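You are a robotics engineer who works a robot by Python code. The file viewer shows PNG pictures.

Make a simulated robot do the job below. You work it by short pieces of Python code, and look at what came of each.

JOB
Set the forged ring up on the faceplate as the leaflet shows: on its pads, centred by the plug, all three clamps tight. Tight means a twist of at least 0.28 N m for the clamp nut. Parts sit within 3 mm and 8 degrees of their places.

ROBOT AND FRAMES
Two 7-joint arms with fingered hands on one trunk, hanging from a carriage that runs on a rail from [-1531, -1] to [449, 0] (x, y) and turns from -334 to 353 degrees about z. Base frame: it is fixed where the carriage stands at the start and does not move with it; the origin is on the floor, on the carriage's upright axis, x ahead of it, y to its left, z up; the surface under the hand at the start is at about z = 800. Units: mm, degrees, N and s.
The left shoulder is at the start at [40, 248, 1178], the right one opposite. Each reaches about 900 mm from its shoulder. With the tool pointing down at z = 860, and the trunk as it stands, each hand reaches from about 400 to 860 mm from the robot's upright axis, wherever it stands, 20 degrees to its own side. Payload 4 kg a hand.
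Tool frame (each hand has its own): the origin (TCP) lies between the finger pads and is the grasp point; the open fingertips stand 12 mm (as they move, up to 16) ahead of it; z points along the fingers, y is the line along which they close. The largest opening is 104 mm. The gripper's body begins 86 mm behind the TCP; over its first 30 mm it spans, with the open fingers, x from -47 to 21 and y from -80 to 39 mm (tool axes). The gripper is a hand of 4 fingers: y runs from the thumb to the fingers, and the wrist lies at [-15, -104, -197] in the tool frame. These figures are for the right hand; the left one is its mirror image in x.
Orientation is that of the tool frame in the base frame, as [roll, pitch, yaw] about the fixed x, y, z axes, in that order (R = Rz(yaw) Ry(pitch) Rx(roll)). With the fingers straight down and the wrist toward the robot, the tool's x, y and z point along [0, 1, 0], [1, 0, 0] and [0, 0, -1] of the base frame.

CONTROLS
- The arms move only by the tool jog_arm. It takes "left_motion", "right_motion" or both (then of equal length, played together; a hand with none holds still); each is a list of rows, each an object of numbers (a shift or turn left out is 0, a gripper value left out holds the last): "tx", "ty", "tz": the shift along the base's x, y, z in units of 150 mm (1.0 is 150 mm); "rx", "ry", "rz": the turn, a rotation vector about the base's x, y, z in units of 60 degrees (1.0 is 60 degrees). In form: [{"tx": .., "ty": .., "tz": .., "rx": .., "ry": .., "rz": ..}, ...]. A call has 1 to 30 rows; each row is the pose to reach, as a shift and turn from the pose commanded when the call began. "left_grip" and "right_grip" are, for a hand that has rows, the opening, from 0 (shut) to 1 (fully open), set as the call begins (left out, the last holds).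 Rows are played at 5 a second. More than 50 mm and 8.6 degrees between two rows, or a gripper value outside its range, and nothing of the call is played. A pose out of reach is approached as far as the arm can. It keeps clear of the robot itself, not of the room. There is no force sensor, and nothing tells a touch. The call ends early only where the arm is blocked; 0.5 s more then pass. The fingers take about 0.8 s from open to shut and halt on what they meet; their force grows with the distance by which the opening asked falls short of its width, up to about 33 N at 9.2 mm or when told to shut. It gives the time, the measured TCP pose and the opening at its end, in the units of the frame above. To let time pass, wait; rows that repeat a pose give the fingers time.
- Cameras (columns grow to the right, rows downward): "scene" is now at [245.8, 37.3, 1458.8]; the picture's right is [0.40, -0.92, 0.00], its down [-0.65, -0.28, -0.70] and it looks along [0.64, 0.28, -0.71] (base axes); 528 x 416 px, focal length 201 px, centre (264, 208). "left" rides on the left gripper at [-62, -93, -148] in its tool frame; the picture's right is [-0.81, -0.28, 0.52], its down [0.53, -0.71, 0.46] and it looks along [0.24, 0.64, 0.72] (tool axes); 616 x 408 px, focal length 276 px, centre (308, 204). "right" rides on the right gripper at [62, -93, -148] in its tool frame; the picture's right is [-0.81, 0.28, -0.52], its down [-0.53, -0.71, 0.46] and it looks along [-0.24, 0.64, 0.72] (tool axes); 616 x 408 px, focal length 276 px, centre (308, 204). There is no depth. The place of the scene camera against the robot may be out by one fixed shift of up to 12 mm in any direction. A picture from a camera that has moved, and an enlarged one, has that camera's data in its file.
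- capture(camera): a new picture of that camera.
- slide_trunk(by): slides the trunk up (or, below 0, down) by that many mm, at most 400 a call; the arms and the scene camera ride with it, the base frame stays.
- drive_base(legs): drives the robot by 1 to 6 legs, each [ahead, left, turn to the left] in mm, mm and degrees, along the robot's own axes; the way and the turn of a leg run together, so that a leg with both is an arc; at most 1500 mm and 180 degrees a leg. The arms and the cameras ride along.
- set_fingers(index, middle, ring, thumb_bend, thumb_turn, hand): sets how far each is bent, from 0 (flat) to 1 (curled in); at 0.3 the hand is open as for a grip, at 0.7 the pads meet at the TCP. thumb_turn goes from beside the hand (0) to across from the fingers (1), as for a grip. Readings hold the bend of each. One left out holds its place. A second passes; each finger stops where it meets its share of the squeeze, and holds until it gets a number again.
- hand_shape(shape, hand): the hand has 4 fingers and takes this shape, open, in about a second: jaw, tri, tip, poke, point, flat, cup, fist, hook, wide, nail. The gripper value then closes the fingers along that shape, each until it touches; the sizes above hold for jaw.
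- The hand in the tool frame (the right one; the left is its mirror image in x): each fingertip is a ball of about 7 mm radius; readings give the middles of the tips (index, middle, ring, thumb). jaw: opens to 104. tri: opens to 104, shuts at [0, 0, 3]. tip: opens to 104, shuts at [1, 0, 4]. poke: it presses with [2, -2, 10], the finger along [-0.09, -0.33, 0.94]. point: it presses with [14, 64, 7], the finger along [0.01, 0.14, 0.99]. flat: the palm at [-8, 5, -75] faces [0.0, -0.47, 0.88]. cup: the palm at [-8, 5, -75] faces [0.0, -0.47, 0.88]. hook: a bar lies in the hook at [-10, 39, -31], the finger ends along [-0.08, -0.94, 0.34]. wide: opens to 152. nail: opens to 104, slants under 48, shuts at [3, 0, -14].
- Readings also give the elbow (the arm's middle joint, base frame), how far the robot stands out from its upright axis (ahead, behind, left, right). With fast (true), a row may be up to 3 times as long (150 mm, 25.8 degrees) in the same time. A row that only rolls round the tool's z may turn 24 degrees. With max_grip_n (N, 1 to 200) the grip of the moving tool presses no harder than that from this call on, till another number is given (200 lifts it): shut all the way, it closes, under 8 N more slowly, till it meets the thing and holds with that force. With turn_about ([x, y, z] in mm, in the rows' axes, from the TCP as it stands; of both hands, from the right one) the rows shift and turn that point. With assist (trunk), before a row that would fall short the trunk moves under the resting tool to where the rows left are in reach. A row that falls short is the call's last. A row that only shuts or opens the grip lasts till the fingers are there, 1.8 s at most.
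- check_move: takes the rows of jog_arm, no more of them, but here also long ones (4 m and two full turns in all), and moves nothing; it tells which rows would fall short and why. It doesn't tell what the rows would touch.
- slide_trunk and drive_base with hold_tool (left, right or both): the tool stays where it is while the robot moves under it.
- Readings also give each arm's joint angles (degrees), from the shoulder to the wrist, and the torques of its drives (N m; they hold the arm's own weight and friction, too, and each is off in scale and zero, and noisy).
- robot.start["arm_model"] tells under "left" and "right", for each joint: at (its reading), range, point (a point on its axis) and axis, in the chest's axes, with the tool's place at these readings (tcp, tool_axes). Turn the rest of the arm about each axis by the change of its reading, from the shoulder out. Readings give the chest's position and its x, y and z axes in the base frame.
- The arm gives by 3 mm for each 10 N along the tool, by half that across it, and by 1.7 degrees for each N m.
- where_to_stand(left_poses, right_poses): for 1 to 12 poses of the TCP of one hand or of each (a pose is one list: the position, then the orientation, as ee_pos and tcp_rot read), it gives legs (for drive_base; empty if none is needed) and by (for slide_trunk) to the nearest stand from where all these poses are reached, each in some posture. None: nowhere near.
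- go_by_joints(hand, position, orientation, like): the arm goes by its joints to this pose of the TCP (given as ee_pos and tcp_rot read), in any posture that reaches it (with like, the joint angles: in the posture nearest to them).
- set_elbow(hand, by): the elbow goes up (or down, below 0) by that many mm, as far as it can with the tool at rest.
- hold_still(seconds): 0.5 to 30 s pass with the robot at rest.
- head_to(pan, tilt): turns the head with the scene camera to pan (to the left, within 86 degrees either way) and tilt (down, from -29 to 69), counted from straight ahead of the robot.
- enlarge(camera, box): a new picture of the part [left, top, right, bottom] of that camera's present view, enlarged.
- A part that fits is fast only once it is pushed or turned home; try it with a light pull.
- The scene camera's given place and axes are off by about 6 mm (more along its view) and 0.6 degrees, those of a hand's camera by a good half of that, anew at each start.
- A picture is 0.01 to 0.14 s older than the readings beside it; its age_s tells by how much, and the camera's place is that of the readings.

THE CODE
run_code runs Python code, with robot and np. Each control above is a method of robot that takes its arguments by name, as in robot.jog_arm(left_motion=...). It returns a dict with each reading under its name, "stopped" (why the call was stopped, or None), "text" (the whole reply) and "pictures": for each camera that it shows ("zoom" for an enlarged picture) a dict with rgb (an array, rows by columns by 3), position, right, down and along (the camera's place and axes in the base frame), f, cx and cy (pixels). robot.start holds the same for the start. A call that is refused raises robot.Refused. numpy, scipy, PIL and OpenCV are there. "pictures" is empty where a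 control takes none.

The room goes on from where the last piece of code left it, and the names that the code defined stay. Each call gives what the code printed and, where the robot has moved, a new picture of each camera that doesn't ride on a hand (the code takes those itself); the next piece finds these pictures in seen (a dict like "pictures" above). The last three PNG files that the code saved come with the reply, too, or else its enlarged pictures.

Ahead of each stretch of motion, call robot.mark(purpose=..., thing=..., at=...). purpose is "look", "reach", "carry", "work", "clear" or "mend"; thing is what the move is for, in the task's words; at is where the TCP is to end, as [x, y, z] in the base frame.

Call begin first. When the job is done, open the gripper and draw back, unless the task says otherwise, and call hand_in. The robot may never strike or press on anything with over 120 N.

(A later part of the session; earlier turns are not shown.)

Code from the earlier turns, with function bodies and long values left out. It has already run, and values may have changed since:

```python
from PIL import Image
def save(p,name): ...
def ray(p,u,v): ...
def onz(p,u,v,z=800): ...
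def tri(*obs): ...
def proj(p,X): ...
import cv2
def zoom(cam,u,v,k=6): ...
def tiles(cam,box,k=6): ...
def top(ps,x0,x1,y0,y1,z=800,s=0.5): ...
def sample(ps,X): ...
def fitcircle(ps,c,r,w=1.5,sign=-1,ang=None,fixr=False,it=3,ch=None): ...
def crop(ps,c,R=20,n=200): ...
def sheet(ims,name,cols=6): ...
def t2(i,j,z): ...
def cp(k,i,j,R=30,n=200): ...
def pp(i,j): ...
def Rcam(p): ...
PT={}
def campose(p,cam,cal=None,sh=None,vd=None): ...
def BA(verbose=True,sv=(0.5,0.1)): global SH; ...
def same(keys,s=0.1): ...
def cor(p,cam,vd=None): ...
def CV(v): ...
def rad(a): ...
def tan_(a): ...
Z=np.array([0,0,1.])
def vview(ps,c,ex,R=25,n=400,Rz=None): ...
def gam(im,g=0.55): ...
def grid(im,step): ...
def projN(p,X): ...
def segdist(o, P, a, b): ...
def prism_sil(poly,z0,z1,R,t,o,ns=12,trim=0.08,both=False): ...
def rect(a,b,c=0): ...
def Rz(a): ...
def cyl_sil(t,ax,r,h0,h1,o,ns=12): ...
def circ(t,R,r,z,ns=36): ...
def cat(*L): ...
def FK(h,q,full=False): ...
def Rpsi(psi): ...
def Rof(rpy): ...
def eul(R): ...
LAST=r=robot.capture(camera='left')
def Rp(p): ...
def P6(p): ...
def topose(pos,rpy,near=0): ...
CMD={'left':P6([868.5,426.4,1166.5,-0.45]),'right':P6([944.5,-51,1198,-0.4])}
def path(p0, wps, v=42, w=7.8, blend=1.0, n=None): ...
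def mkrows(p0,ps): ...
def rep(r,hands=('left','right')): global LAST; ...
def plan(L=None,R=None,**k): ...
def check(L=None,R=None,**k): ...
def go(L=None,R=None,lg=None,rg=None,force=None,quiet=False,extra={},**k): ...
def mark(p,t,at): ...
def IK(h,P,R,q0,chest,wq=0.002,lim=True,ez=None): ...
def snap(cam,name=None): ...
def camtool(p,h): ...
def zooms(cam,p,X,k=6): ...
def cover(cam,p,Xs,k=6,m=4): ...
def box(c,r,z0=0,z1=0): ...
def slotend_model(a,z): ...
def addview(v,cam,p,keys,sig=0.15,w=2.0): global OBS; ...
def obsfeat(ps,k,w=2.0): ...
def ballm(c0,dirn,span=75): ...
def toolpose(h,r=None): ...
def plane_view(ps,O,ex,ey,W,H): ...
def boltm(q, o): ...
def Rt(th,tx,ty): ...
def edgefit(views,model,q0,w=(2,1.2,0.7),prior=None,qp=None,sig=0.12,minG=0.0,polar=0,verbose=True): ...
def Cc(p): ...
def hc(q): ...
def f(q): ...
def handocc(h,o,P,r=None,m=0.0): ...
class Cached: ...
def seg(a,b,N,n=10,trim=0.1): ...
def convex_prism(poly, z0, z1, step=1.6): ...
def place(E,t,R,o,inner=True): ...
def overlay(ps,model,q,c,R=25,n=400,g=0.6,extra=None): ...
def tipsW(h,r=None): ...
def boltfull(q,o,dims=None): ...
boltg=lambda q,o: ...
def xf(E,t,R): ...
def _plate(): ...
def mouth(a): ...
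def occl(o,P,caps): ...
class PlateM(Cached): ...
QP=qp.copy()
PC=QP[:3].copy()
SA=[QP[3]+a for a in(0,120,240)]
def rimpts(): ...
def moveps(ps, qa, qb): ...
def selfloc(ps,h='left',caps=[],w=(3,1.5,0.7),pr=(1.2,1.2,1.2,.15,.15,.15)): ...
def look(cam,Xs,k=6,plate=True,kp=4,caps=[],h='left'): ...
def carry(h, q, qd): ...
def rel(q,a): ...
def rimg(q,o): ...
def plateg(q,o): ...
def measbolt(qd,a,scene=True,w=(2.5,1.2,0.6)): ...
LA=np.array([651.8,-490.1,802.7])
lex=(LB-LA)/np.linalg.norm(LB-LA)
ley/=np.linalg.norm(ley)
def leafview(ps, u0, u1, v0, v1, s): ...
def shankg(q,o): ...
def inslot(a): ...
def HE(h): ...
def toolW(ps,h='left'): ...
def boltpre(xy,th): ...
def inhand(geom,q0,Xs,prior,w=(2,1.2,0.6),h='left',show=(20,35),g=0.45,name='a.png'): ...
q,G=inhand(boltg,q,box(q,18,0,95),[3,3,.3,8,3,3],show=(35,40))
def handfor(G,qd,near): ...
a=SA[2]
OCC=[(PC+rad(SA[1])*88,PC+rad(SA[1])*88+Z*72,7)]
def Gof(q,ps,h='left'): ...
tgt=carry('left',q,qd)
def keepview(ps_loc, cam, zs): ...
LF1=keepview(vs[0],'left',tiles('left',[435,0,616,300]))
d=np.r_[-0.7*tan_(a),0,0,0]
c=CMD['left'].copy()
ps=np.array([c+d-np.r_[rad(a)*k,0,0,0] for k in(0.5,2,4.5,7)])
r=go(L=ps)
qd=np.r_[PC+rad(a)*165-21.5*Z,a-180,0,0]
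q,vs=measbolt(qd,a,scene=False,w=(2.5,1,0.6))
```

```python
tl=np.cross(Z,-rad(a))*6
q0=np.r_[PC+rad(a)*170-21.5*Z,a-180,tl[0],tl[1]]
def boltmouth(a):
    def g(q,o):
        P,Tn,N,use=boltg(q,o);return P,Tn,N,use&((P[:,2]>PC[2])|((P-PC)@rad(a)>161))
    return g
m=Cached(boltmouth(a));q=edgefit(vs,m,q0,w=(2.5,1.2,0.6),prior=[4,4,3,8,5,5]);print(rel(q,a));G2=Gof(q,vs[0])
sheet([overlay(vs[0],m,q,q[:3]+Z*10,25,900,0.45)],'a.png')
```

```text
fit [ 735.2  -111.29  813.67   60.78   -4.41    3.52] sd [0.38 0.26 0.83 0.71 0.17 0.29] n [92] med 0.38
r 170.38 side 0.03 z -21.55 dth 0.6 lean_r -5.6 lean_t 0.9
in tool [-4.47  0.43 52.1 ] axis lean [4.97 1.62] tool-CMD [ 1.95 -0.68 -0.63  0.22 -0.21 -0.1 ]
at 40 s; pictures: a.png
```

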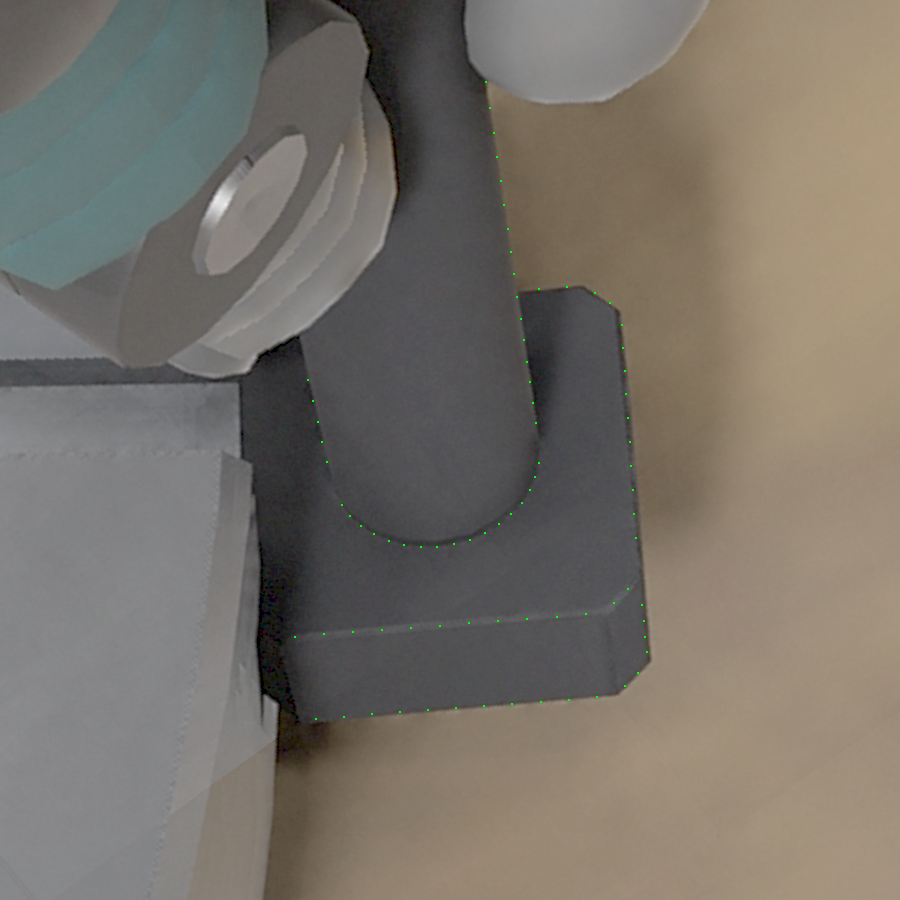

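```python
mark('mend','T-bolt',CMD['left']-np.r_[rad(a)*82,0,0,0])
t1=carry('left',q,np.r_[PC+rad(a)*170.2-21.0*Z,a-180,0,0]);print(t1)
ps=np.vstack([path(CMD['left'],[t1],w=3,blend=0.5),[t1-np.r_[rad(a)*k,0,0,0] for k in(1.5,3.5,6)]])
r=go(L=ps);print(r['left_fingertips'])
def measbolt(qd,a,w=(2.5,1.2,0.6),inits=((0,0),(4,-4.5))):
    cap=[(qd[:3]+Z*5,qd[:3]+Z*6,15),(qd[:3],qd[:3]+Z*93,7)]
    pl=look('left',box(qd,22,-3,75),caps=cap,kp=5);best=None
    for dr,ln in inits:
        tl=np.cross(Z,rad(a))*ln;m=Cached(boltmouth(a));q=edgefit([pl],m,qd+np.r_[rad(a)*dr,0,tl[:2]],w=w,prior=[4,4,1.5,8,5,5],verbose=False)
        if best is None or edgefit.cost<best[0]: best=(edgefit.cost,q,m,edgefit.sd)
    _,q,m,sd=best;print(rel(q,a),'cost',round(best[0],2),sd)
    sheet([overlay(pl,m,q,q[:3]+Z*20,35,700,0.45)],'a.png')
    return q,[pl]
q,vs=measbolt(np.r_[PC+rad(a)*164.5-21.5*Z,a-180,0,0],a);G2=Gof(q,vs[0])
```

```text
[ 732.24 -108.86  867.05  -58.96    1.4    -5.  ]
left t 41.2 pose [ 735.7  -102.7   866.3   -58.97    1.31   -5.28] err [ 0.48  0.96 -0.75 -0.02 -0.09 -0.28] open 5.8 
   q [7.3, 10.2, -54.9, 101.7, 8.8, -58.7, -3.3] elb [476.5, 280.7, 1047.3] tq [7.57, -5.34, 2.14, 8.41, 0.15, 0.88, 0.04]
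[[-9.4, 9.4, 3.5], [9.5, 8.2, 3.8], [26.1, -4.3, -64.5], [1.0, -9.8, 2.1]]
fit [819.11  35.1  836.5    0.15   0.01  -0.05] sd [0.11 0.04 0.19 0.04 0.12 0.08] n [129] med 0.31
r 161.55 side -0.25 z -21.54 dth -3.2 lean_r 1.7 lean_t -0.6 cost 0.68 [0.47 0.24 0.86 1.25 0.16 0.26]
in tool [-2.53 -0.3  52.38] axis lean [3.27 2.04] tool-CMD [ 1.65  0.16 -0.98  0.14 -0.25 -0.24]
at 41 s; pictures: scene, a.png
```

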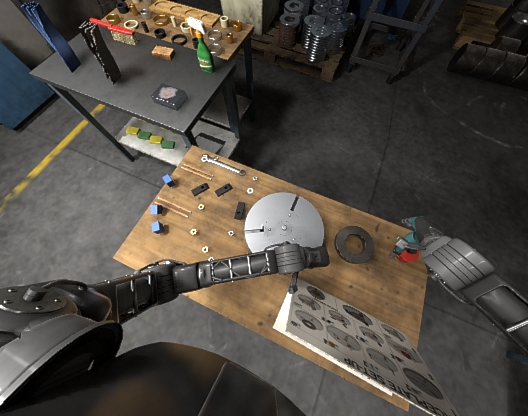

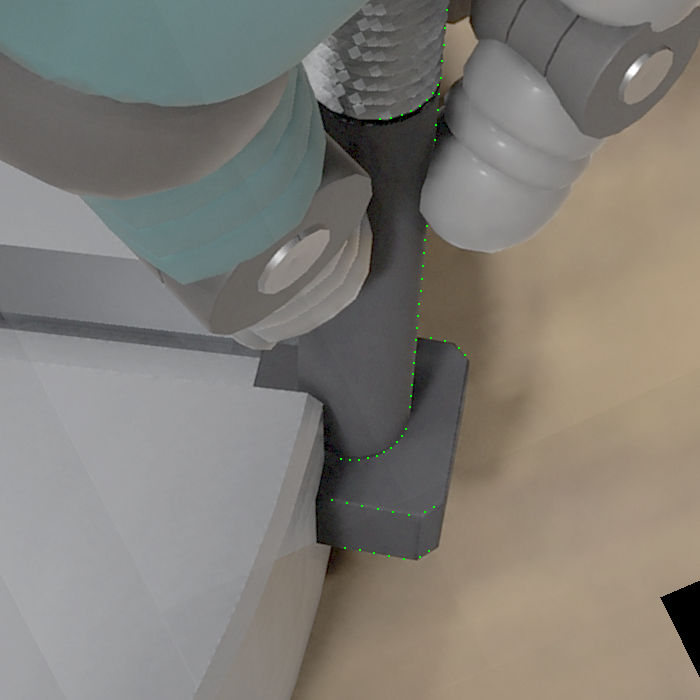

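```python
c=CMD['left'].copy();d=np.r_[0.3*tan_(a)-0.2*Z,0,0,0]
mark('work','T-bolt',c+d-np.r_[rad(a)*76,0,0,0])
r=go(L=[(c+d-np.r_[rad(a)*12,0,0,0],5),(c+d-np.r_[rad(a)*67,0,0,0],11),(c+d-np.r_[rad(a)*76,0,0,0],4)]);print(r['left_fingertips'])
def homecheck(a):
    qd=np.r_[PC+rad(a)*88-21.5*Z,a,0,0]
    pl=look('left',box(qd,22,-3,75),caps=[(qd[:3],qd[:3]+Z*93,7)],kp=5)
    m=Cached(inslot(a));qq=edgefit([pl],m,[88.5,0,-21.7],w=(3,1.5,0.6),prior=[5,1,.3])
    sheet([overlay(pl,m,qq,qd[:3]+Z*20,30,600,0.45)],'a.png');return pl
pl=homecheck(a)
LF2=keepview(pl,'left',cover('left',snap('left'),[LA+lex*u-ley*v for u in(100,420) for v in(0,180)]))
im=leafview(LF2,290,380,0,90,0.1);Image.fromarray(np.clip(im*1.4,0,255).astype(np.uint8)).save('b.png')
```

```text
left t 44.1 pose [774.1  -37.5  866.1  -58.97   1.31  -5.28] err [ 0.84  0.36 -0.75 -0.02 -0.09 -0.28] open 5.9 
   q [9.6, 18.3, -50.2, 103.8, 19.3, -56.5, -8.3] elb [491.2, 329.4, 1058.1] tq [8.89, -2.35, 3.4, 7.71, -0.02, 0.68, 0.0]
[[-8.5, 9.1, 3.1], [8.5, 7.1, 2.8], [26.1, -4.3, -64.5], [1.0, -9.8, 2.1]]
fit [818.75  35.41 836.34   0.29  -0.1    0.03] sd [0.06 0.05 0.09 0.03 0.06 0.05] n [174] med 0.23
fit [ 87.76   0.09 -21.71] sd [0.09 0.77 0.3 ] n [25] med 0.65
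at 44 s; pictures: scene, a.png, b.png
```

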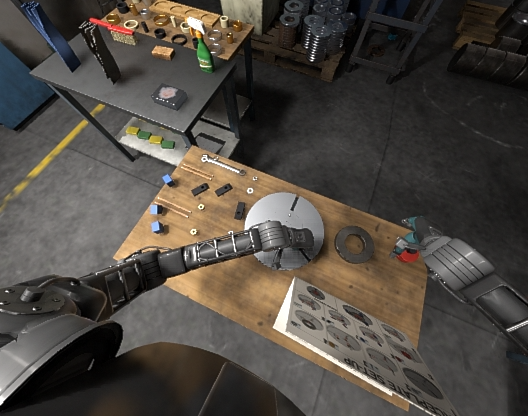

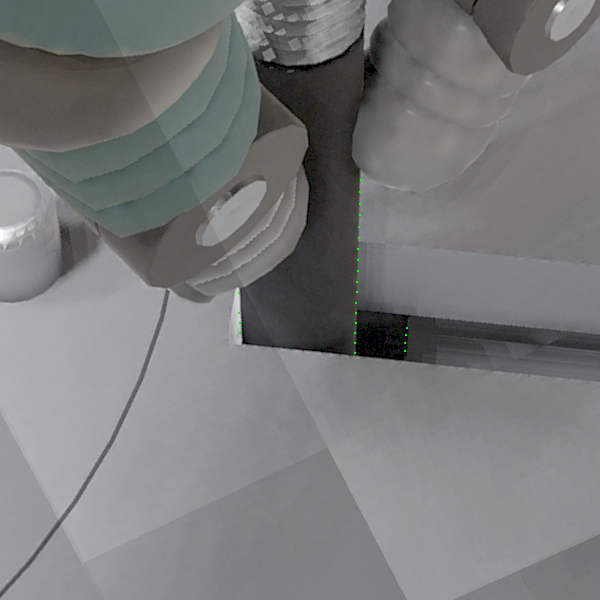

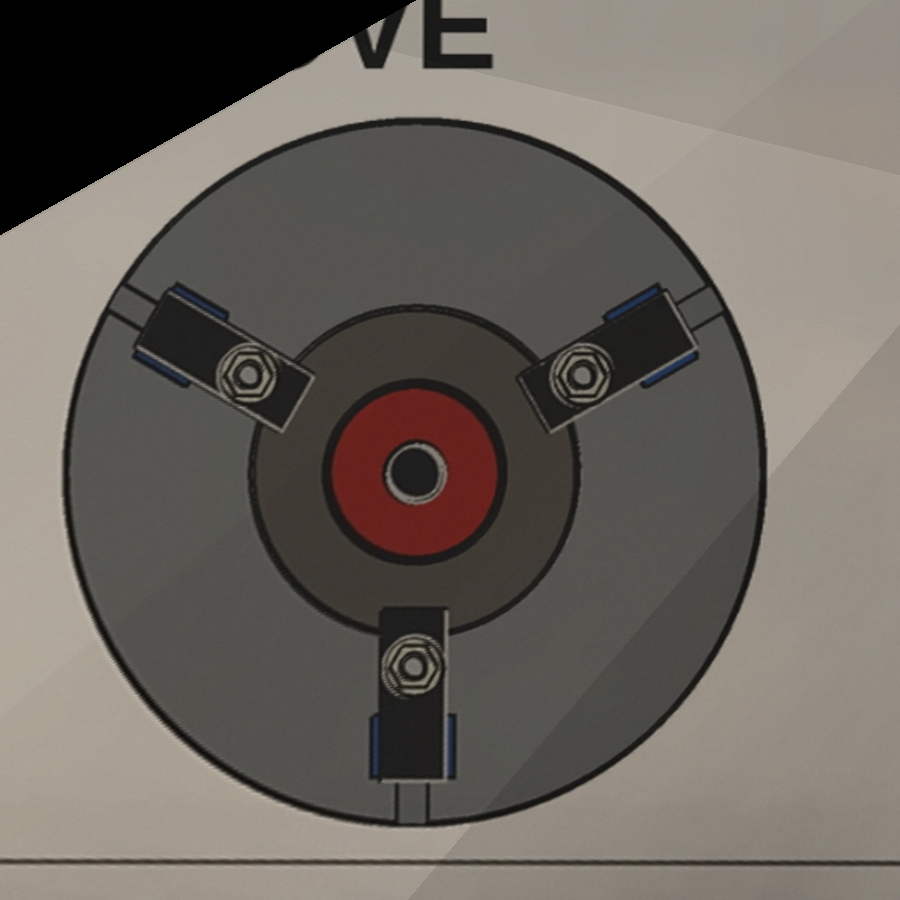

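```python
im=leafview(LF2+LF1,100,420,0,200,0.2);Image.fromarray(np.clip(im*1.5,0,255).astype(np.uint8)).save('b.png')
im=leafview(LF2,290,380,0,90,0.05);im=np.clip(im*1.8,0,255).astype(np.uint8)
cen=np.array([830,944.]);out=[]
for an in(90,210,330):
    d=np.array([np.cos(np.radians(an)),np.sin(np.radians(an))]);n=np.array([-d[1],d[0]])
    i,j=np.meshgrid(np.arange(1200),np.arange(400));X=cen+((50+i/10)[...,None]*d+((j-200)/10)[...,None]*n*1.1)*4.39
    o=cv2.remap(im,X[...,0].astype(np.float32),X[...,1].astype(np.float32),cv2.INTER_CUBIC)
    o[::5,::100]=(255,255,0);out.append(o)
Image.fromarray(np.vstack(out)).save('a.png')
```

```text
at 44 s; pictures: b.png, a.png
```

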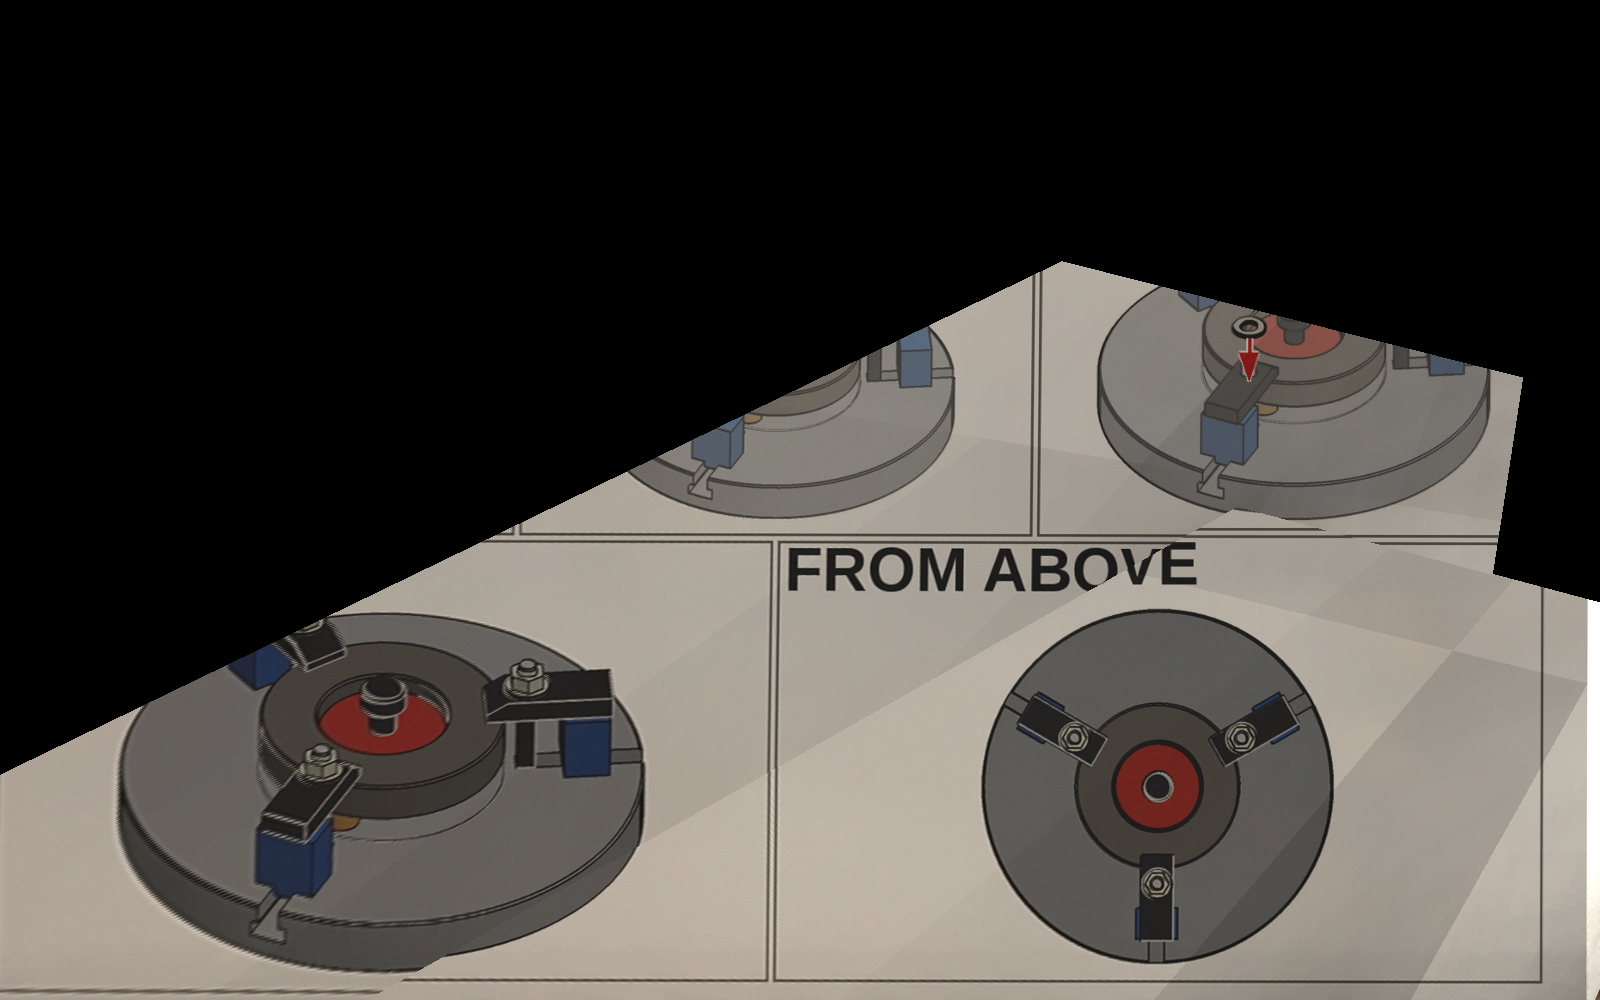

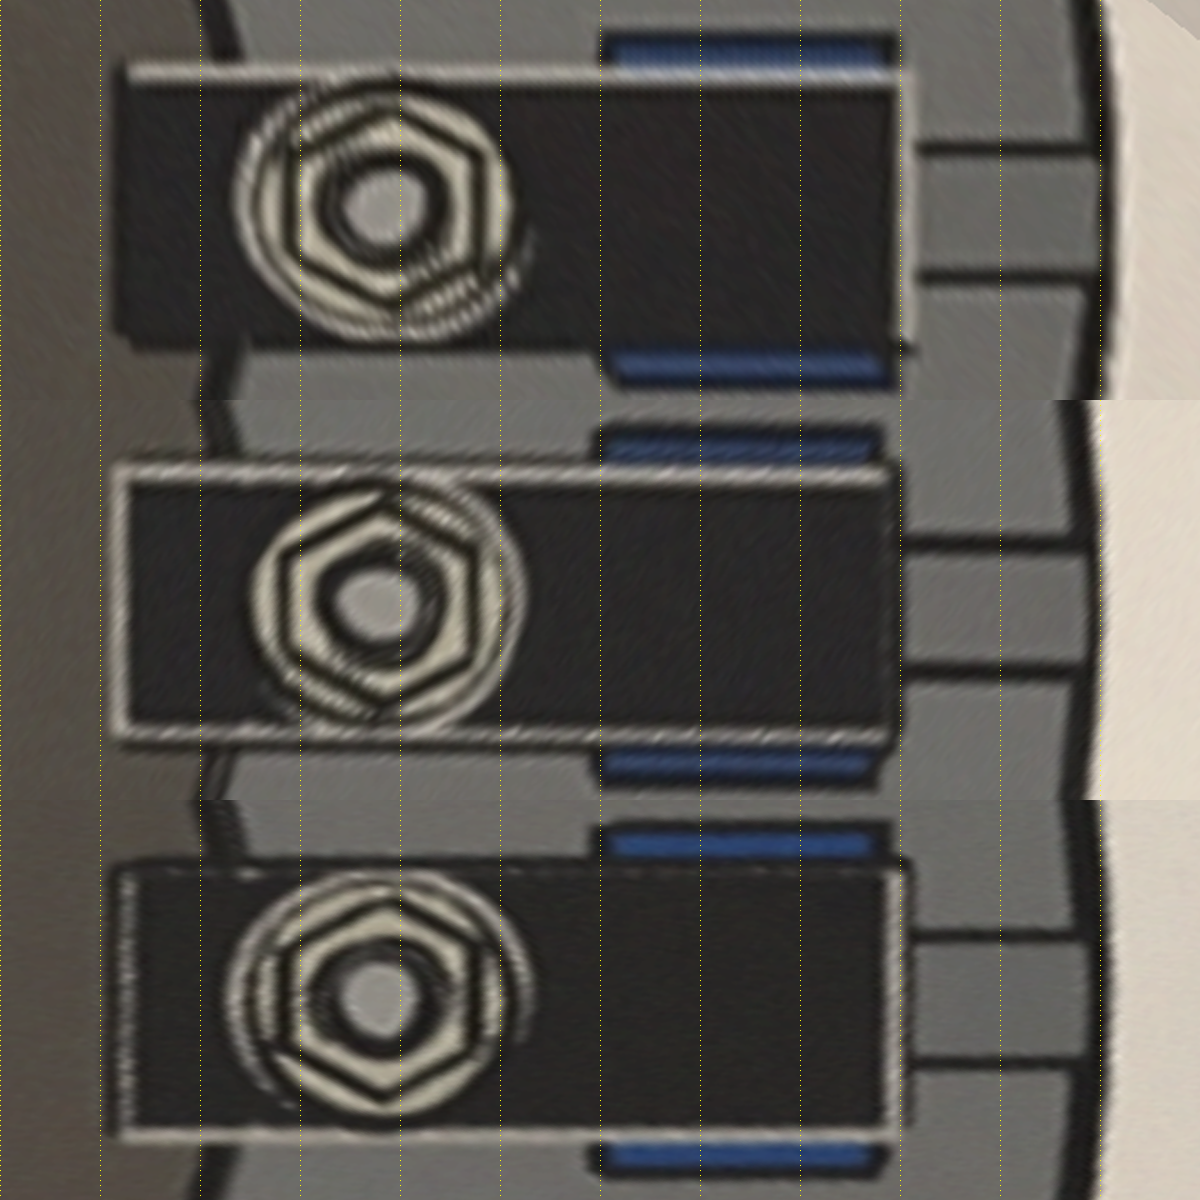

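```python
c=CMD['left'].copy();OCC.append((PC+rad(SA[2])*88,PC+rad(SA[2])*88+Z*72,7))
mark('clear','T-bolt',c+[0,0,85,0,0,0])
r=go(L=np.array([c]),lg=0.36,force=200,quiet=True)
gC=np.r_[PT['boltC'][:2]-rad(-68)[:2]*1.0,852,-68]
check(L=[c+[0,0,85,0,0,0],[gC[0],gC[1],945,-68],gC,[gC[0],gC[1],900,-68],[900,200,900,-46],[996,37,890,-46],[996,37,866,-46],[908,37,866,-46]])
```

```text
{'left': 36} every row is in reach
left fingertips at the last pose, as now bent (base frame): [[930.0, 12.0, 862.0], [943.0, 24.0, 862.0], [932.0, 60.0, 922.0], [900.0, 57.0, 863.0]]
at 45 s; pictures: scene
```

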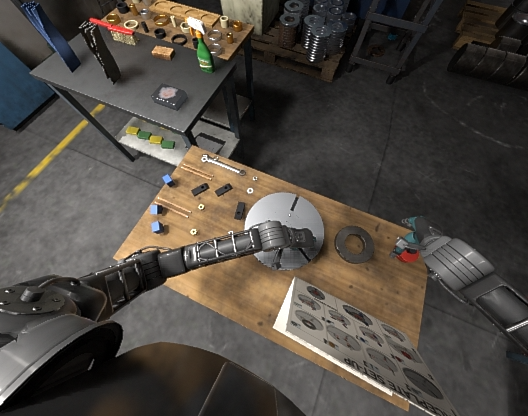

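```python
gC=np.r_[PT['boltC'][:2]-rad(-90)[:2]*1.0,852,-90]
r=robot.check_move(left_motion=mkrows(c,path(c,[c+[0,0,85,0,0,0],[gC[0],gC[1],945,-90],gC,[gC[0],gC[1],900,-90],[900,200,900,-68],[996,37,890,-68],[996,37,866,-68],[908,37,866,-68]])[::2]));print(r['text'])
if 'every row' in r['text']:
    mark('reach','T-bolt',gC)
    r=go(L=[c+[0,0,88,0,0,0],[gC[0],gC[1],950,-90],(gC,30)],v=45);print(r['left_fingertips'])
    q,pl=boltpre(PT['boltC'][:2],-22)
```

```text
every row is in reach
left fingertips at the last pose, as now bent (base frame): [[920.0, 10.0, 862.0], [936.0, 16.0, 862.0], [939.0, 53.0, 922.0], [909.0, 62.0, 863.0]]
left t 49.5 pose [521.6 357.4 853.2 -89.9  -0.3  -0. ] err [-0.6  -1.21  1.2   0.1  -0.3  -0.  ] open 38.0 
   q [9.9, 95.1, -80.3, 118.2, 136.2, -21.4, -125.0] elb [428.8, 573.8, 1365.4] tq [2.05, 13.66, 2.93, 3.04, 0.13, -0.37, 0.09]
[[-9.0, 25.9, 4.1], [8.0, 25.9, 4.0], [25.3, -6.1, -55.3], [0.9, -27.5, 3.5]]
fit [523.19 357.15 800.4  -22.05   0.03   0.06] sd [0.14 0.21 0.47 0.52 0.1  0.07] n [131] med 0.21
in tool [ 1.27  0.1  53.3 ] at tips [1.14 0.45 3.3 ]
at 50 s; pictures: scene, a.png
```

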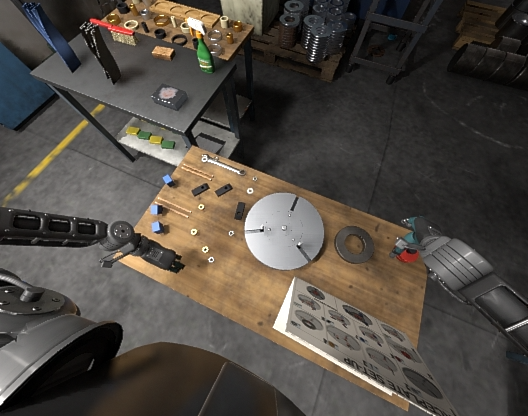

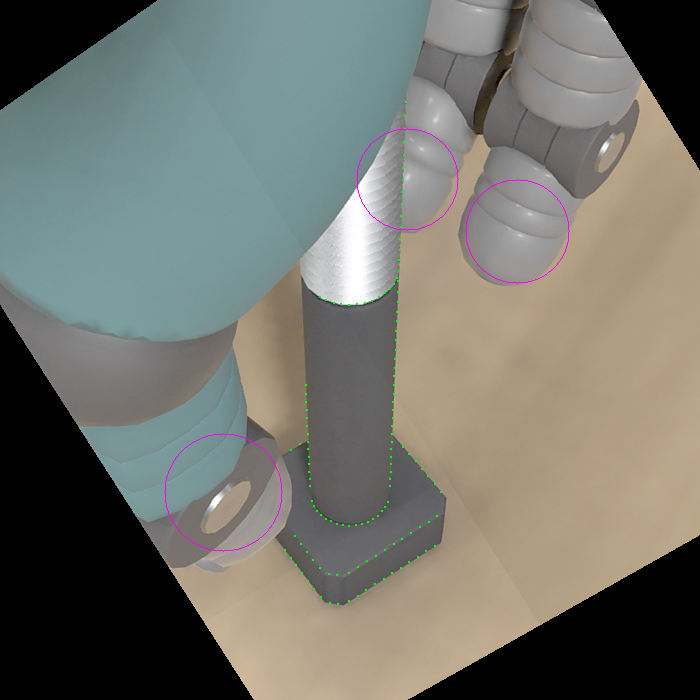

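```python
r=go(L=np.array([CMD['left']+[0.8,1.2,0,0,0,0]]*2),lg=0.035,force=7);print(r['left_fingertips'])
q,G=inhand(boltg,q,box(q,18,0,95),[3,3,.3,8,3,3],show=(35,40))
a=SA[0];qd=np.r_[PC+rad(a)*177-21.2*Z,a,0,0];tgt=handfor(G,qd,-68);print(tgt)
```

```text
left t 50.4 pose [523.  359.6 851.9 -89.9  -0.3  -0. ] err [-0.   -0.21 -0.1   0.1  -0.3  -0.  ] open 19.9 
   q [10.0, 95.1, -80.2, 118.0, 136.4, -21.6, -125.2] elb [428.8, 573.8, 1365.4] tq [2.59, 12.89, 2.49, 2.5, 0.31, -0.44, 0.03]
[[-8.2, 17.1, 4.3], [8.2, 14.6, 4.2], [25.3, -6.1, -55.3], [-0.1, -18.3, 2.9]]
fit [522.79 357.45 800.39 -22.3   -1.05  -0.54] sd [0.08 0.13 0.28 0.48 0.12 0.08] n [130] med 0.31
in tool [-0.43  1.33 52.19] axis lean [-0.61 -0.71]
[997.5   38.18 866.22 -67.26   0.42   0.84]
at 51 s; pictures: scene, a.png
```

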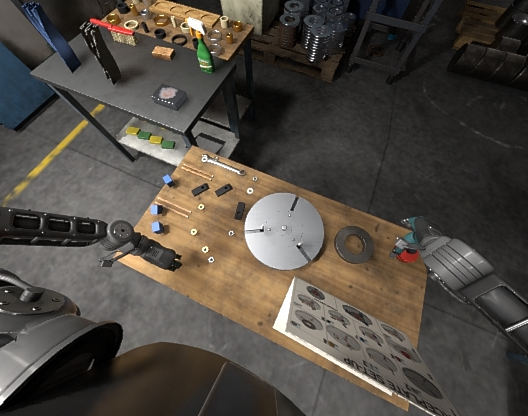

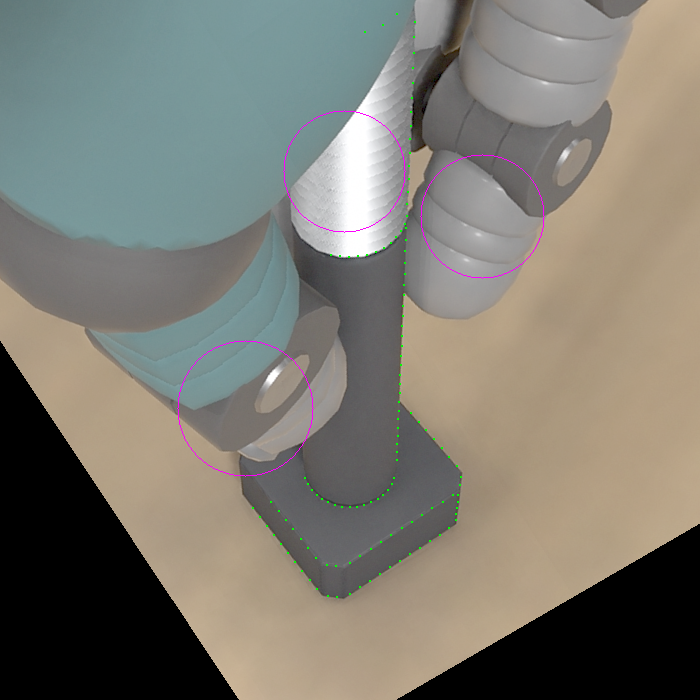

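```python
LAST['left_fingertips']=[[-8.5,9.3,4],[9.3,8.8,4],[25.5,-6.5,-57],[0,-10,3]]
q,G=inhand(boltg,q,box(q,18,0,95),[3,3,.3,8,3,3],show=(35,40),name='b.png')
tgt=handfor(G,qd,-68);print(tgt)
c=CMD['left'].copy();mark('carry','T-bolt',tgt-np.r_[rad(a)*89,0,0,0])
r=go(L=[(c+[0,0,52,0,0,0],18),[900,190,905,-70],tgt+np.r_[rad(a)*5+Z*42,0,0,0],(tgt+np.r_[rad(a)*2+Z*8,0,0,0],18),(tgt,8)],v=40);print(r['left_fingertips'])
def boltmouth(a):
    def g(q,o):
        P,Tn,N,use=boltg(q,o);s=np.clip((PC[2]-P[:,2])/(o[2]-P[:,2]),0,1);X=P+(o-P)*s[:,None]-PC
        return P,Tn,N,use&((P[:,2]>PC[2])|(((P-PC)@rad(a)>160.5)&((np.hypot(X[:,0],X[:,1])>160.5)|(np.abs(X@tan_(a))<6.5))))
    return g
q,vs=measbolt(qd,a,inits=((0,0),(-2,1.5)));G2=Gof(q,vs[0])
```

```text
fit [522.79 357.47 800.39 -22.19  -1.    -0.53] sd [0.08 0.12 0.28 0.44 0.14 0.08] n [139] med 0.34
in tool [-0.43  1.31 52.18] axis lean [-0.6  -0.67]
[997.49  38.2  866.21 -67.38   0.39   0.81]
left t 55.9 pose [998.    37.   866.3  -67.3    0.05   0.67] err [ 0.51 -1.2   0.09  0.08 -0.34 -0.14] open 7.1 
   q [48.4, 12.2, -58.7, 48.7, 75.3, -50.0, -49.7] elb [672.7, 291.2, 1165.1] tq [20.39, -0.57, 5.27, 5.23, 0.5, 0.38, 0.1]
[[-8.3, 10.6, 3.2], [8.8, 5.5, 3.1], [25.4, -4.2, -66.3], [-1.4, -8.8, 2.1]]
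fit [818.19  34.9  834.05   0.2   -0.35   0.02] sd [0.05 0.09 0.19 0.04 0.07 0.07] n [149] med 0.46
r 176.68 side 0.61 z -21.39 dth 0.8 lean_r 1.8 lean_t -3.4 cost 0.55 [0.21 0.15 0.55 0.48 0.17 0.17]
in tool [-1.2  -0.82 53.28] axis lean [-0.2   3.27] tool-CMD [ 1.17 -0.96  0.88  0.3  -0.11 -0.07]
at 56 s; pictures: scene, b.png, a.png
```

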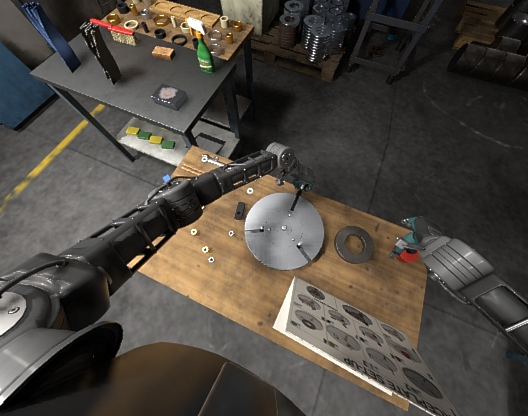

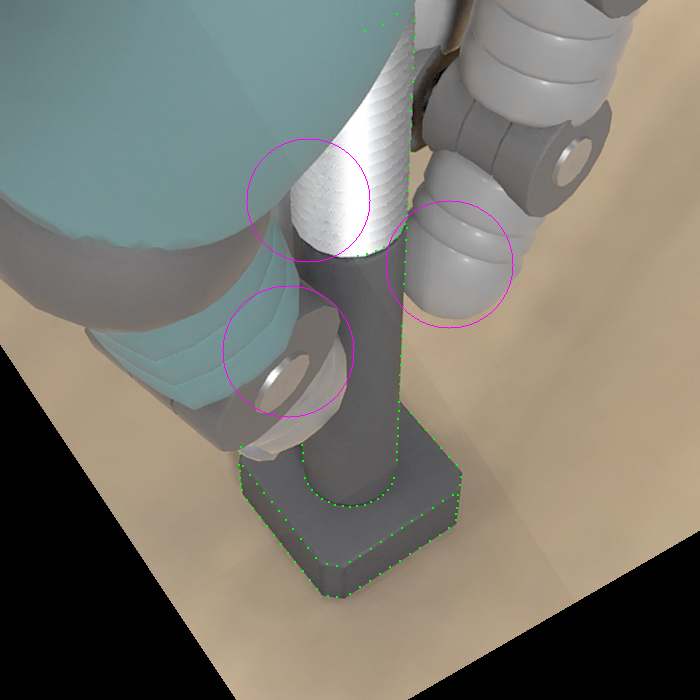

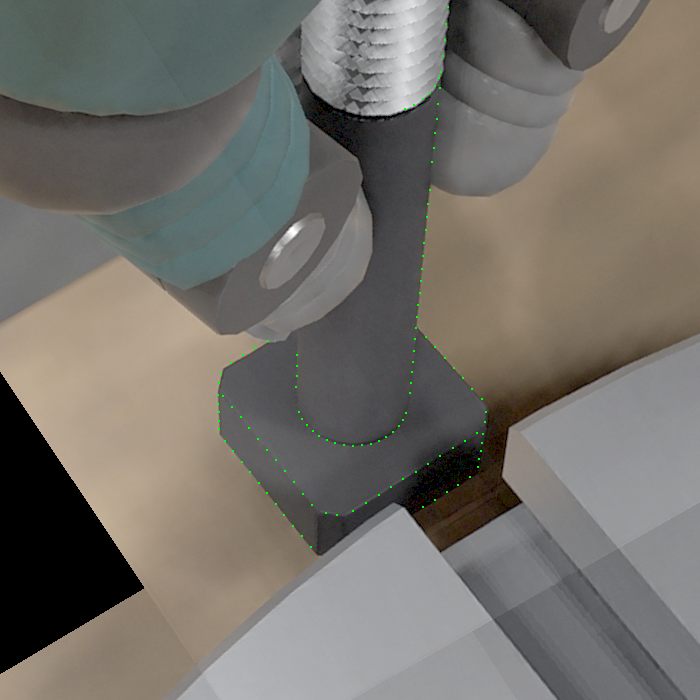

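```python
qd=np.r_[PC+rad(a)*172.0-21.1*Z,a,0,0.7];tgt=carry('left',q,qd)
r=go(L=[(tgt,4)],w=3);print(r['left_fingertips']);q,vs=measbolt(qd,a,inits=((0,0),));G2=Gof(q,vs[0])
cap=[(qd[:3]+Z*5,qd[:3]+Z*6,15),(qd[:3],qd[:3]+Z*93,7)]
sc=look('scene',box(qd,20,0,80),kp=6,caps=cap);m=Cached(boltmouth(a));q2=edgefit([vs[0],sc],m,q,w=(1.5,1,0.6),prior=[4,4,1.5,8,5,5]);print(rel(q2,a))
sheet([overlay(sc,m,q2,q[:3]+Z*25,45,700,0.45)],'b.png')
```

```text
left t 57.2 pose [992.3   41.   866.2  -67.98  -3.01  -0.57] err [ 0.48  0.33 -0.19  0.2   0.   -0.29] open 6.1 
   q [45.9, 14.6, -56.7, 51.9, 78.0, -49.1, -53.4] elb [663.2, 302.5, 1155.9] tq [18.9, -0.09, 5.17, 5.54, 0.58, 0.46, 0.04]
[[-8.5, 11.6, 4.4], [8.8, 5.5, 3.1], [25.4, -4.2, -66.3], [-0.4, -8.9, 1.7]]
fit [819.49  34.87 835.74   0.26  -0.01  -0.02] sd [0.04 0.08 0.16 0.04 0.06 0.06] n [159] med 0.28
r 173.05 side 0.92 z -21.02 dth -5.3 lean_r -1.5 lean_t 2.2 cost 2.52 [0.38 0.3  0.84 0.88 0.21 0.21]
in tool [-0.37  0.91 51.45] axis lean [-1.37  0.48] tool-CMD [ 0.75  1.22 -0.87  0.2  -0.15 -0.1 ]
fit [820.21  36.77 833.34   0.23  -0.05   0.11] sd [0.18 0.08 0.49 0.04 0.12 0.11] n [409] med 0.27
fit [991.08  40.3  813.    -4.89   0.23   0.7 ] sd [0.17 0.12 0.35 0.71 0.14 0.14] n [112, 67] med 0.5
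r 171.24 side 3.14 z -22.23 dth -5.1 lean_r 0.7 lean_t -0.2
at 57 s; pictures: scene, a.png, b.png
```

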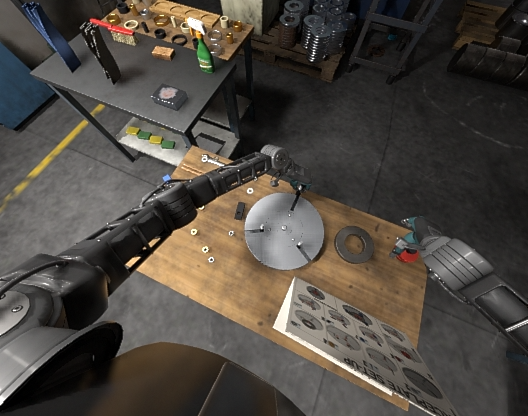

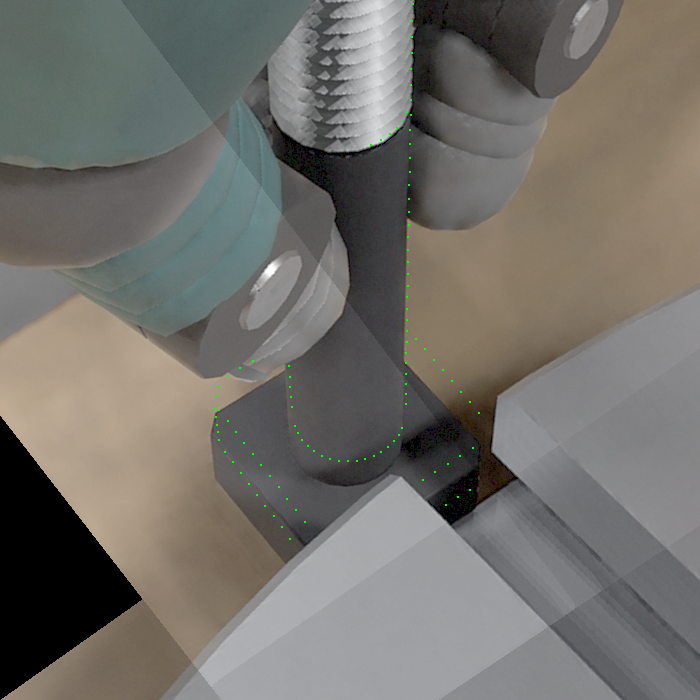

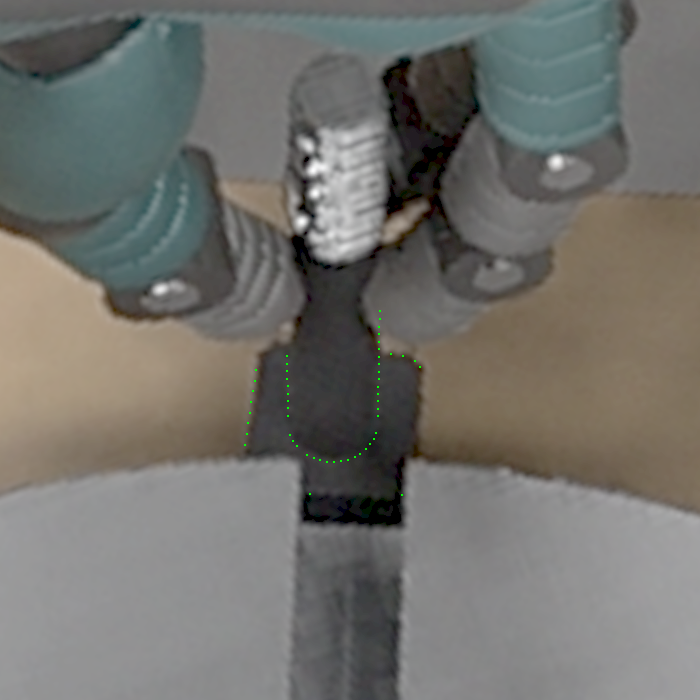

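```python
m=Cached(boltmouth(a));q2=edgefit([vs[0],sc],m,q2,w=(1.5,1,0.6),prior=[4,4,3,8,5,5]);print(rel(q2,a),edgefit.cost);G2=Gof(q2,vs[0])
q3=edgefit([vs[0]],m,q2,w=(1,0.6),prior=[4,4,3,8,5,5]);print(rel(q3,a),edgefit.cost)
sheet([overlay(vs[0],m,q2,q[:3]+Z*20,35,700,0.45),overlay(sc,m,q2,q[:3]+Z*25,45,700,0.45)],'b.png')
```

```text
fit [991.18  40.15 812.38  -3.09   0.39   0.94] sd [0.18 0.13 0.37 0.79 0.15 0.15] n [107, 58] med 0.41
r 171.33 side 2.99 z -22.84 dth -3.3 lean_r 0.9 lean_t -0.4 0.5432973519356955
in tool [-1.17 -1.76 53.15] axis lean [-0.11  3.78] tool-CMD [ 0.75  1.22 -0.87  0.2  -0.15 -0.1 ]
fit [991.56  39.84 811.51  -2.88   0.52   1.05] sd [0.3  0.22 0.65 0.65 0.18 0.16] n [113] med 0.41
r 171.71 side 2.69 z -23.72 dth -3.1 lean_r 1.0 lean_t -0.5 0.6429941214413608
at 57 s; pictures: b.png
```

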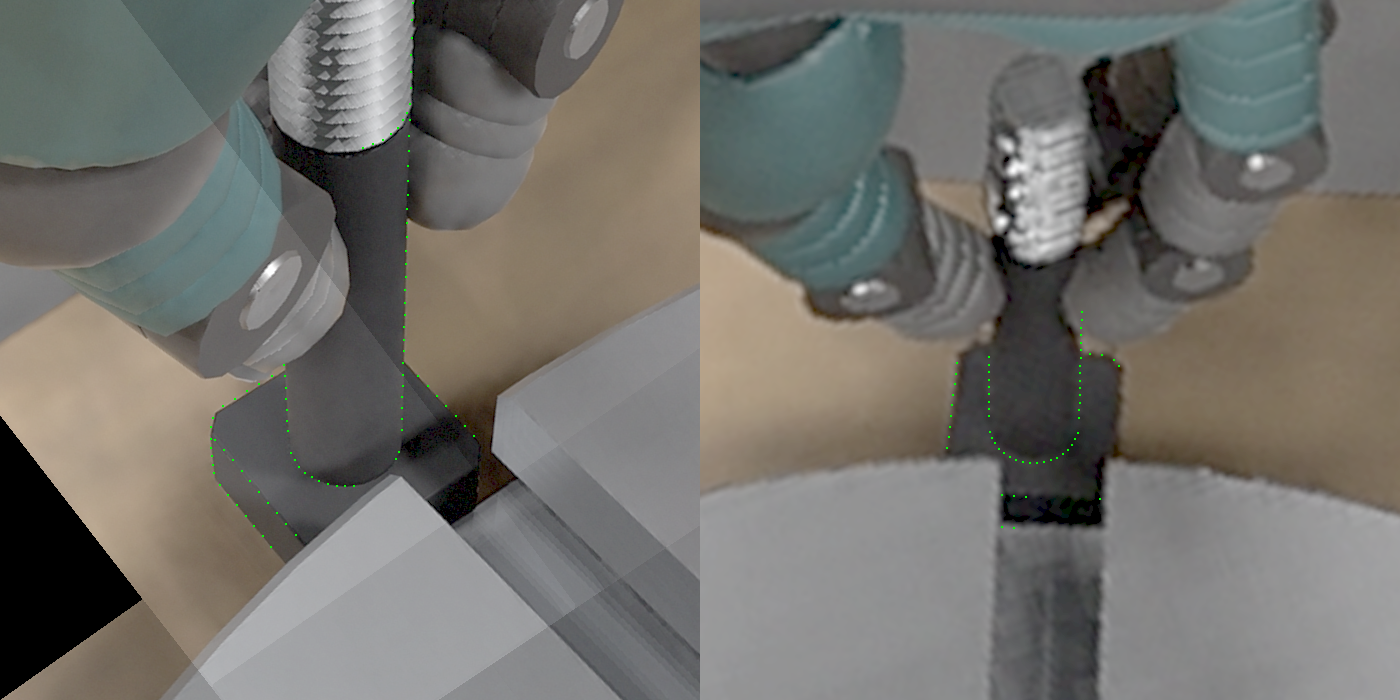

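```python
def selfloc(ps,h='left',caps=[],w=(3,2,1.2,0.6),pr=(1.2,1.2,1.2,.15,.15,.15)):
    cam='scene' if np.linalg.norm(ps[0]['position']-np.array(LAST['chest position']))<450 and ps[0]['position'][2]>LAST['chest position'][2]+150 else h
    q0=QP+(np.array([-0.5,-1.1,0.9,0,0,0]) if cam=='left' else 0);best=None
    for tr in range(4):
        m=PlateM(h,caps);qp=edgefit([ps],m,q0+(0 if tr==0 else np.r_[np.random.randn(3)*1.2,0,0,0]),qp=q0,w=w,prior=pr,verbose=False)
        if best is None or edgefit.cost<best[0]: best=(edgefit.cost,qp,m,edgefit.sd,int(edgefit.data[0][1].sum()))
        if best[0]<0.45: break
    print('plate',cam,best[1],'cost',round(best[0],2),'sd',best[3],'n',best[4]);selfloc.m=best[2]
    return moveps(ps,best[1],QP)
qq=q2.copy();qq[:3]+=[0.1,-0.1,-0.2]
qd=np.r_[PC+rad(a)*171.9-21.1*Z,a,0,0.7];tgt=carry('left',qq,qd)
r=go(L=[(tgt,4)],w=3);print(r['left_fingertips'])
def meas2(qd,a):
    q,vs=measbolt(qd,a,inits=((0,0),(2.5,-3),(4.5,-5)))
    cap=[(qd[:3]+Z*5,qd[:3]+Z*6,15),(qd[:3],qd[:3]+Z*93,7)]
    sc=look('scene',box(qd,20,0,80),kp=6,caps=cap);m=Cached(boltmouth(a));q2=edgefit([vs[0],sc],m,q,w=(1.5,1,0.6),prior=[4,4,1.5,8,5,5]);print(rel(q2,a));Gof(q2,vs[0])
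    sheet([overlay(vs[0],m,q2,q[:3]+Z*20,35,700,0.45),overlay(sc,m,q2,q[:3]+Z*25,45,700,0.45)],'a.png');return q2
q=meas2(qd,a)
```

```text
left t 58.2 pose [992.9   39.   868.5  -64.98  -3.29  -0.76] err [ 0.88  0.88  0.16 -0.08  0.03 -0.05] open 6.1 
   q [45.2, 15.5, -57.0, 54.4, 75.5, -47.1, -48.1] elb [658.0, 310.5, 1152.0] tq [19.64, 0.02, 5.32, 5.58, 0.48, 0.58, 0.07]
[[-8.5, 11.6, 4.4], [8.8, 5.5, 3.1], [25.4, -4.2, -66.3], [-0.4, -8.9, 1.7]]
plate left [819.34  34.58 834.97   0.18  -0.34  -0.03] cost 0.83 sd [0.05 0.09 0.19 0.04 0.07 0.08] n 151
r 171.35 side 0.03 z -20.55 dth -0.0 lean_r 1.5 lean_t -0.4 cost 0.67 [0.26 0.18 0.57 0.63 0.15 0.16]
plate scene [820.3   36.73 833.51   0.23  -0.05   0.11] cost 0.12 sd [0.18 0.08 0.48 0.04 0.12 0.11] n 408
fit [991.31  37.11 814.46   0.25   0.46   1.55] sd [0.16 0.11 0.34 0.63 0.13 0.13] n [125, 77] med 0.33
r 171.45 side -0.05 z -20.77 dth 0.1 lean_r 1.6 lean_t -0.5
in tool [-1.41 -1.66 54.06] axis lean [0.5  4.26] tool-CMD [ 0.6   1.09  0.17 -0.06  0.13  0.  ]
at 58 s; pictures: scene, a.png
```

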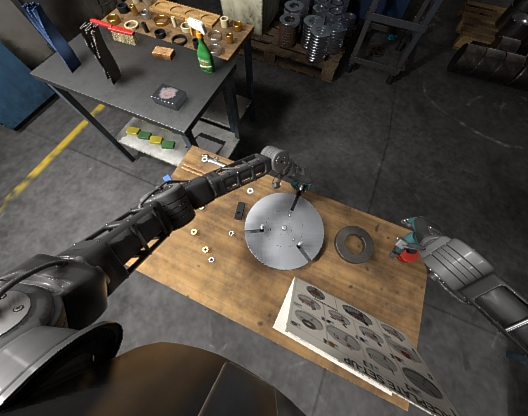

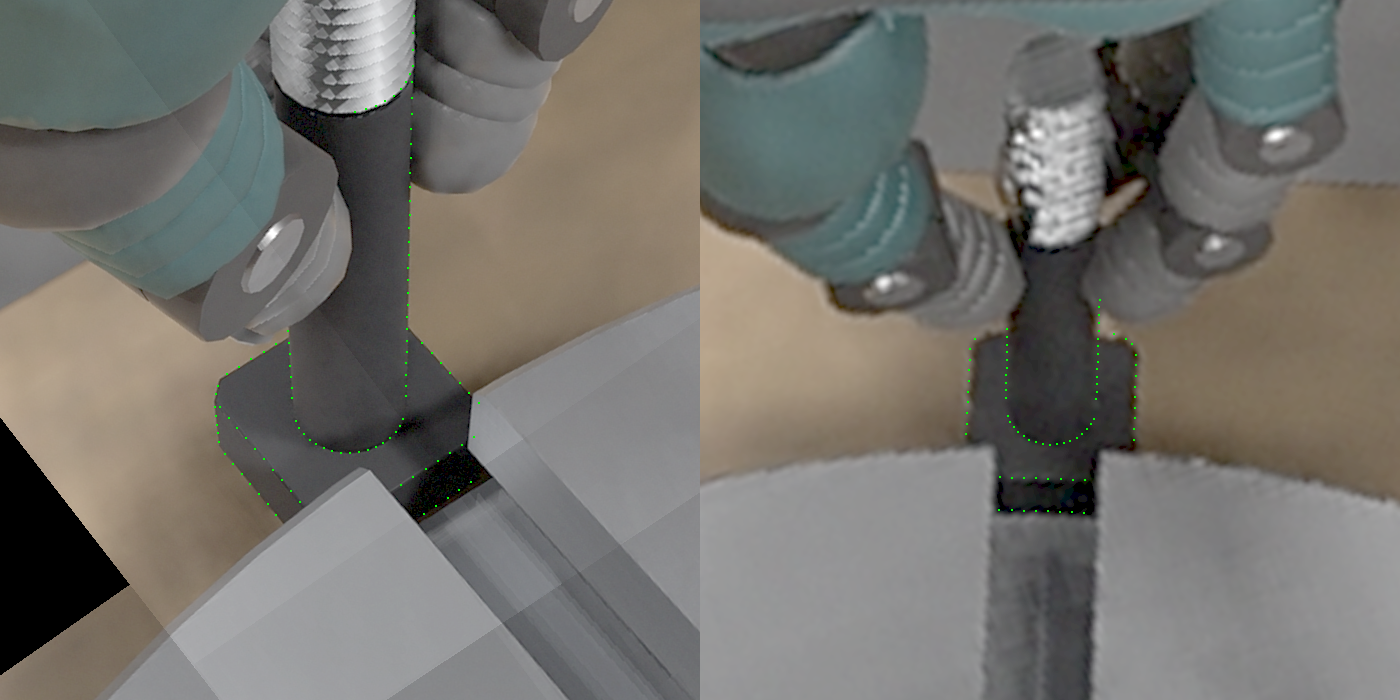

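```python
cap=[(qd[:3]+Z*5,qd[:3]+Z*6,15),(qd[:3],qd[:3]+Z*93,7)]
pl=look('left',box(qd,22,-3,75),caps=cap,kp=5);mp=selfloc.m
p=snap('left','l.png')
sheet([overlay(pl,mp,QP,PC+rad(0)*150,40,600,0.8),overlay(pl,mp,QP,PC+rad(-35)*150,40,600,0.8),overlay(pl,mp,QP,PC+rad(0)*60,40,600,0.8),overlay(pl,mp,QP,PC+rad(25)*150,40,600,0.8),overlay(pl,mp,QP,PC+rad(-70)*150,50,600,0.8),overlay(pl,mp,QP,PC+rad(-60)*70,50,600,0.8)],'a.png',3)
```

```text
plate left [819.46  35.04 835.9    0.16  -0.11  -0.09] cost 0.77 sd [0.04 0.09 0.21 0.04 0.07 0.07] n 150
at 58 s; pictures: l.png, a.png
```

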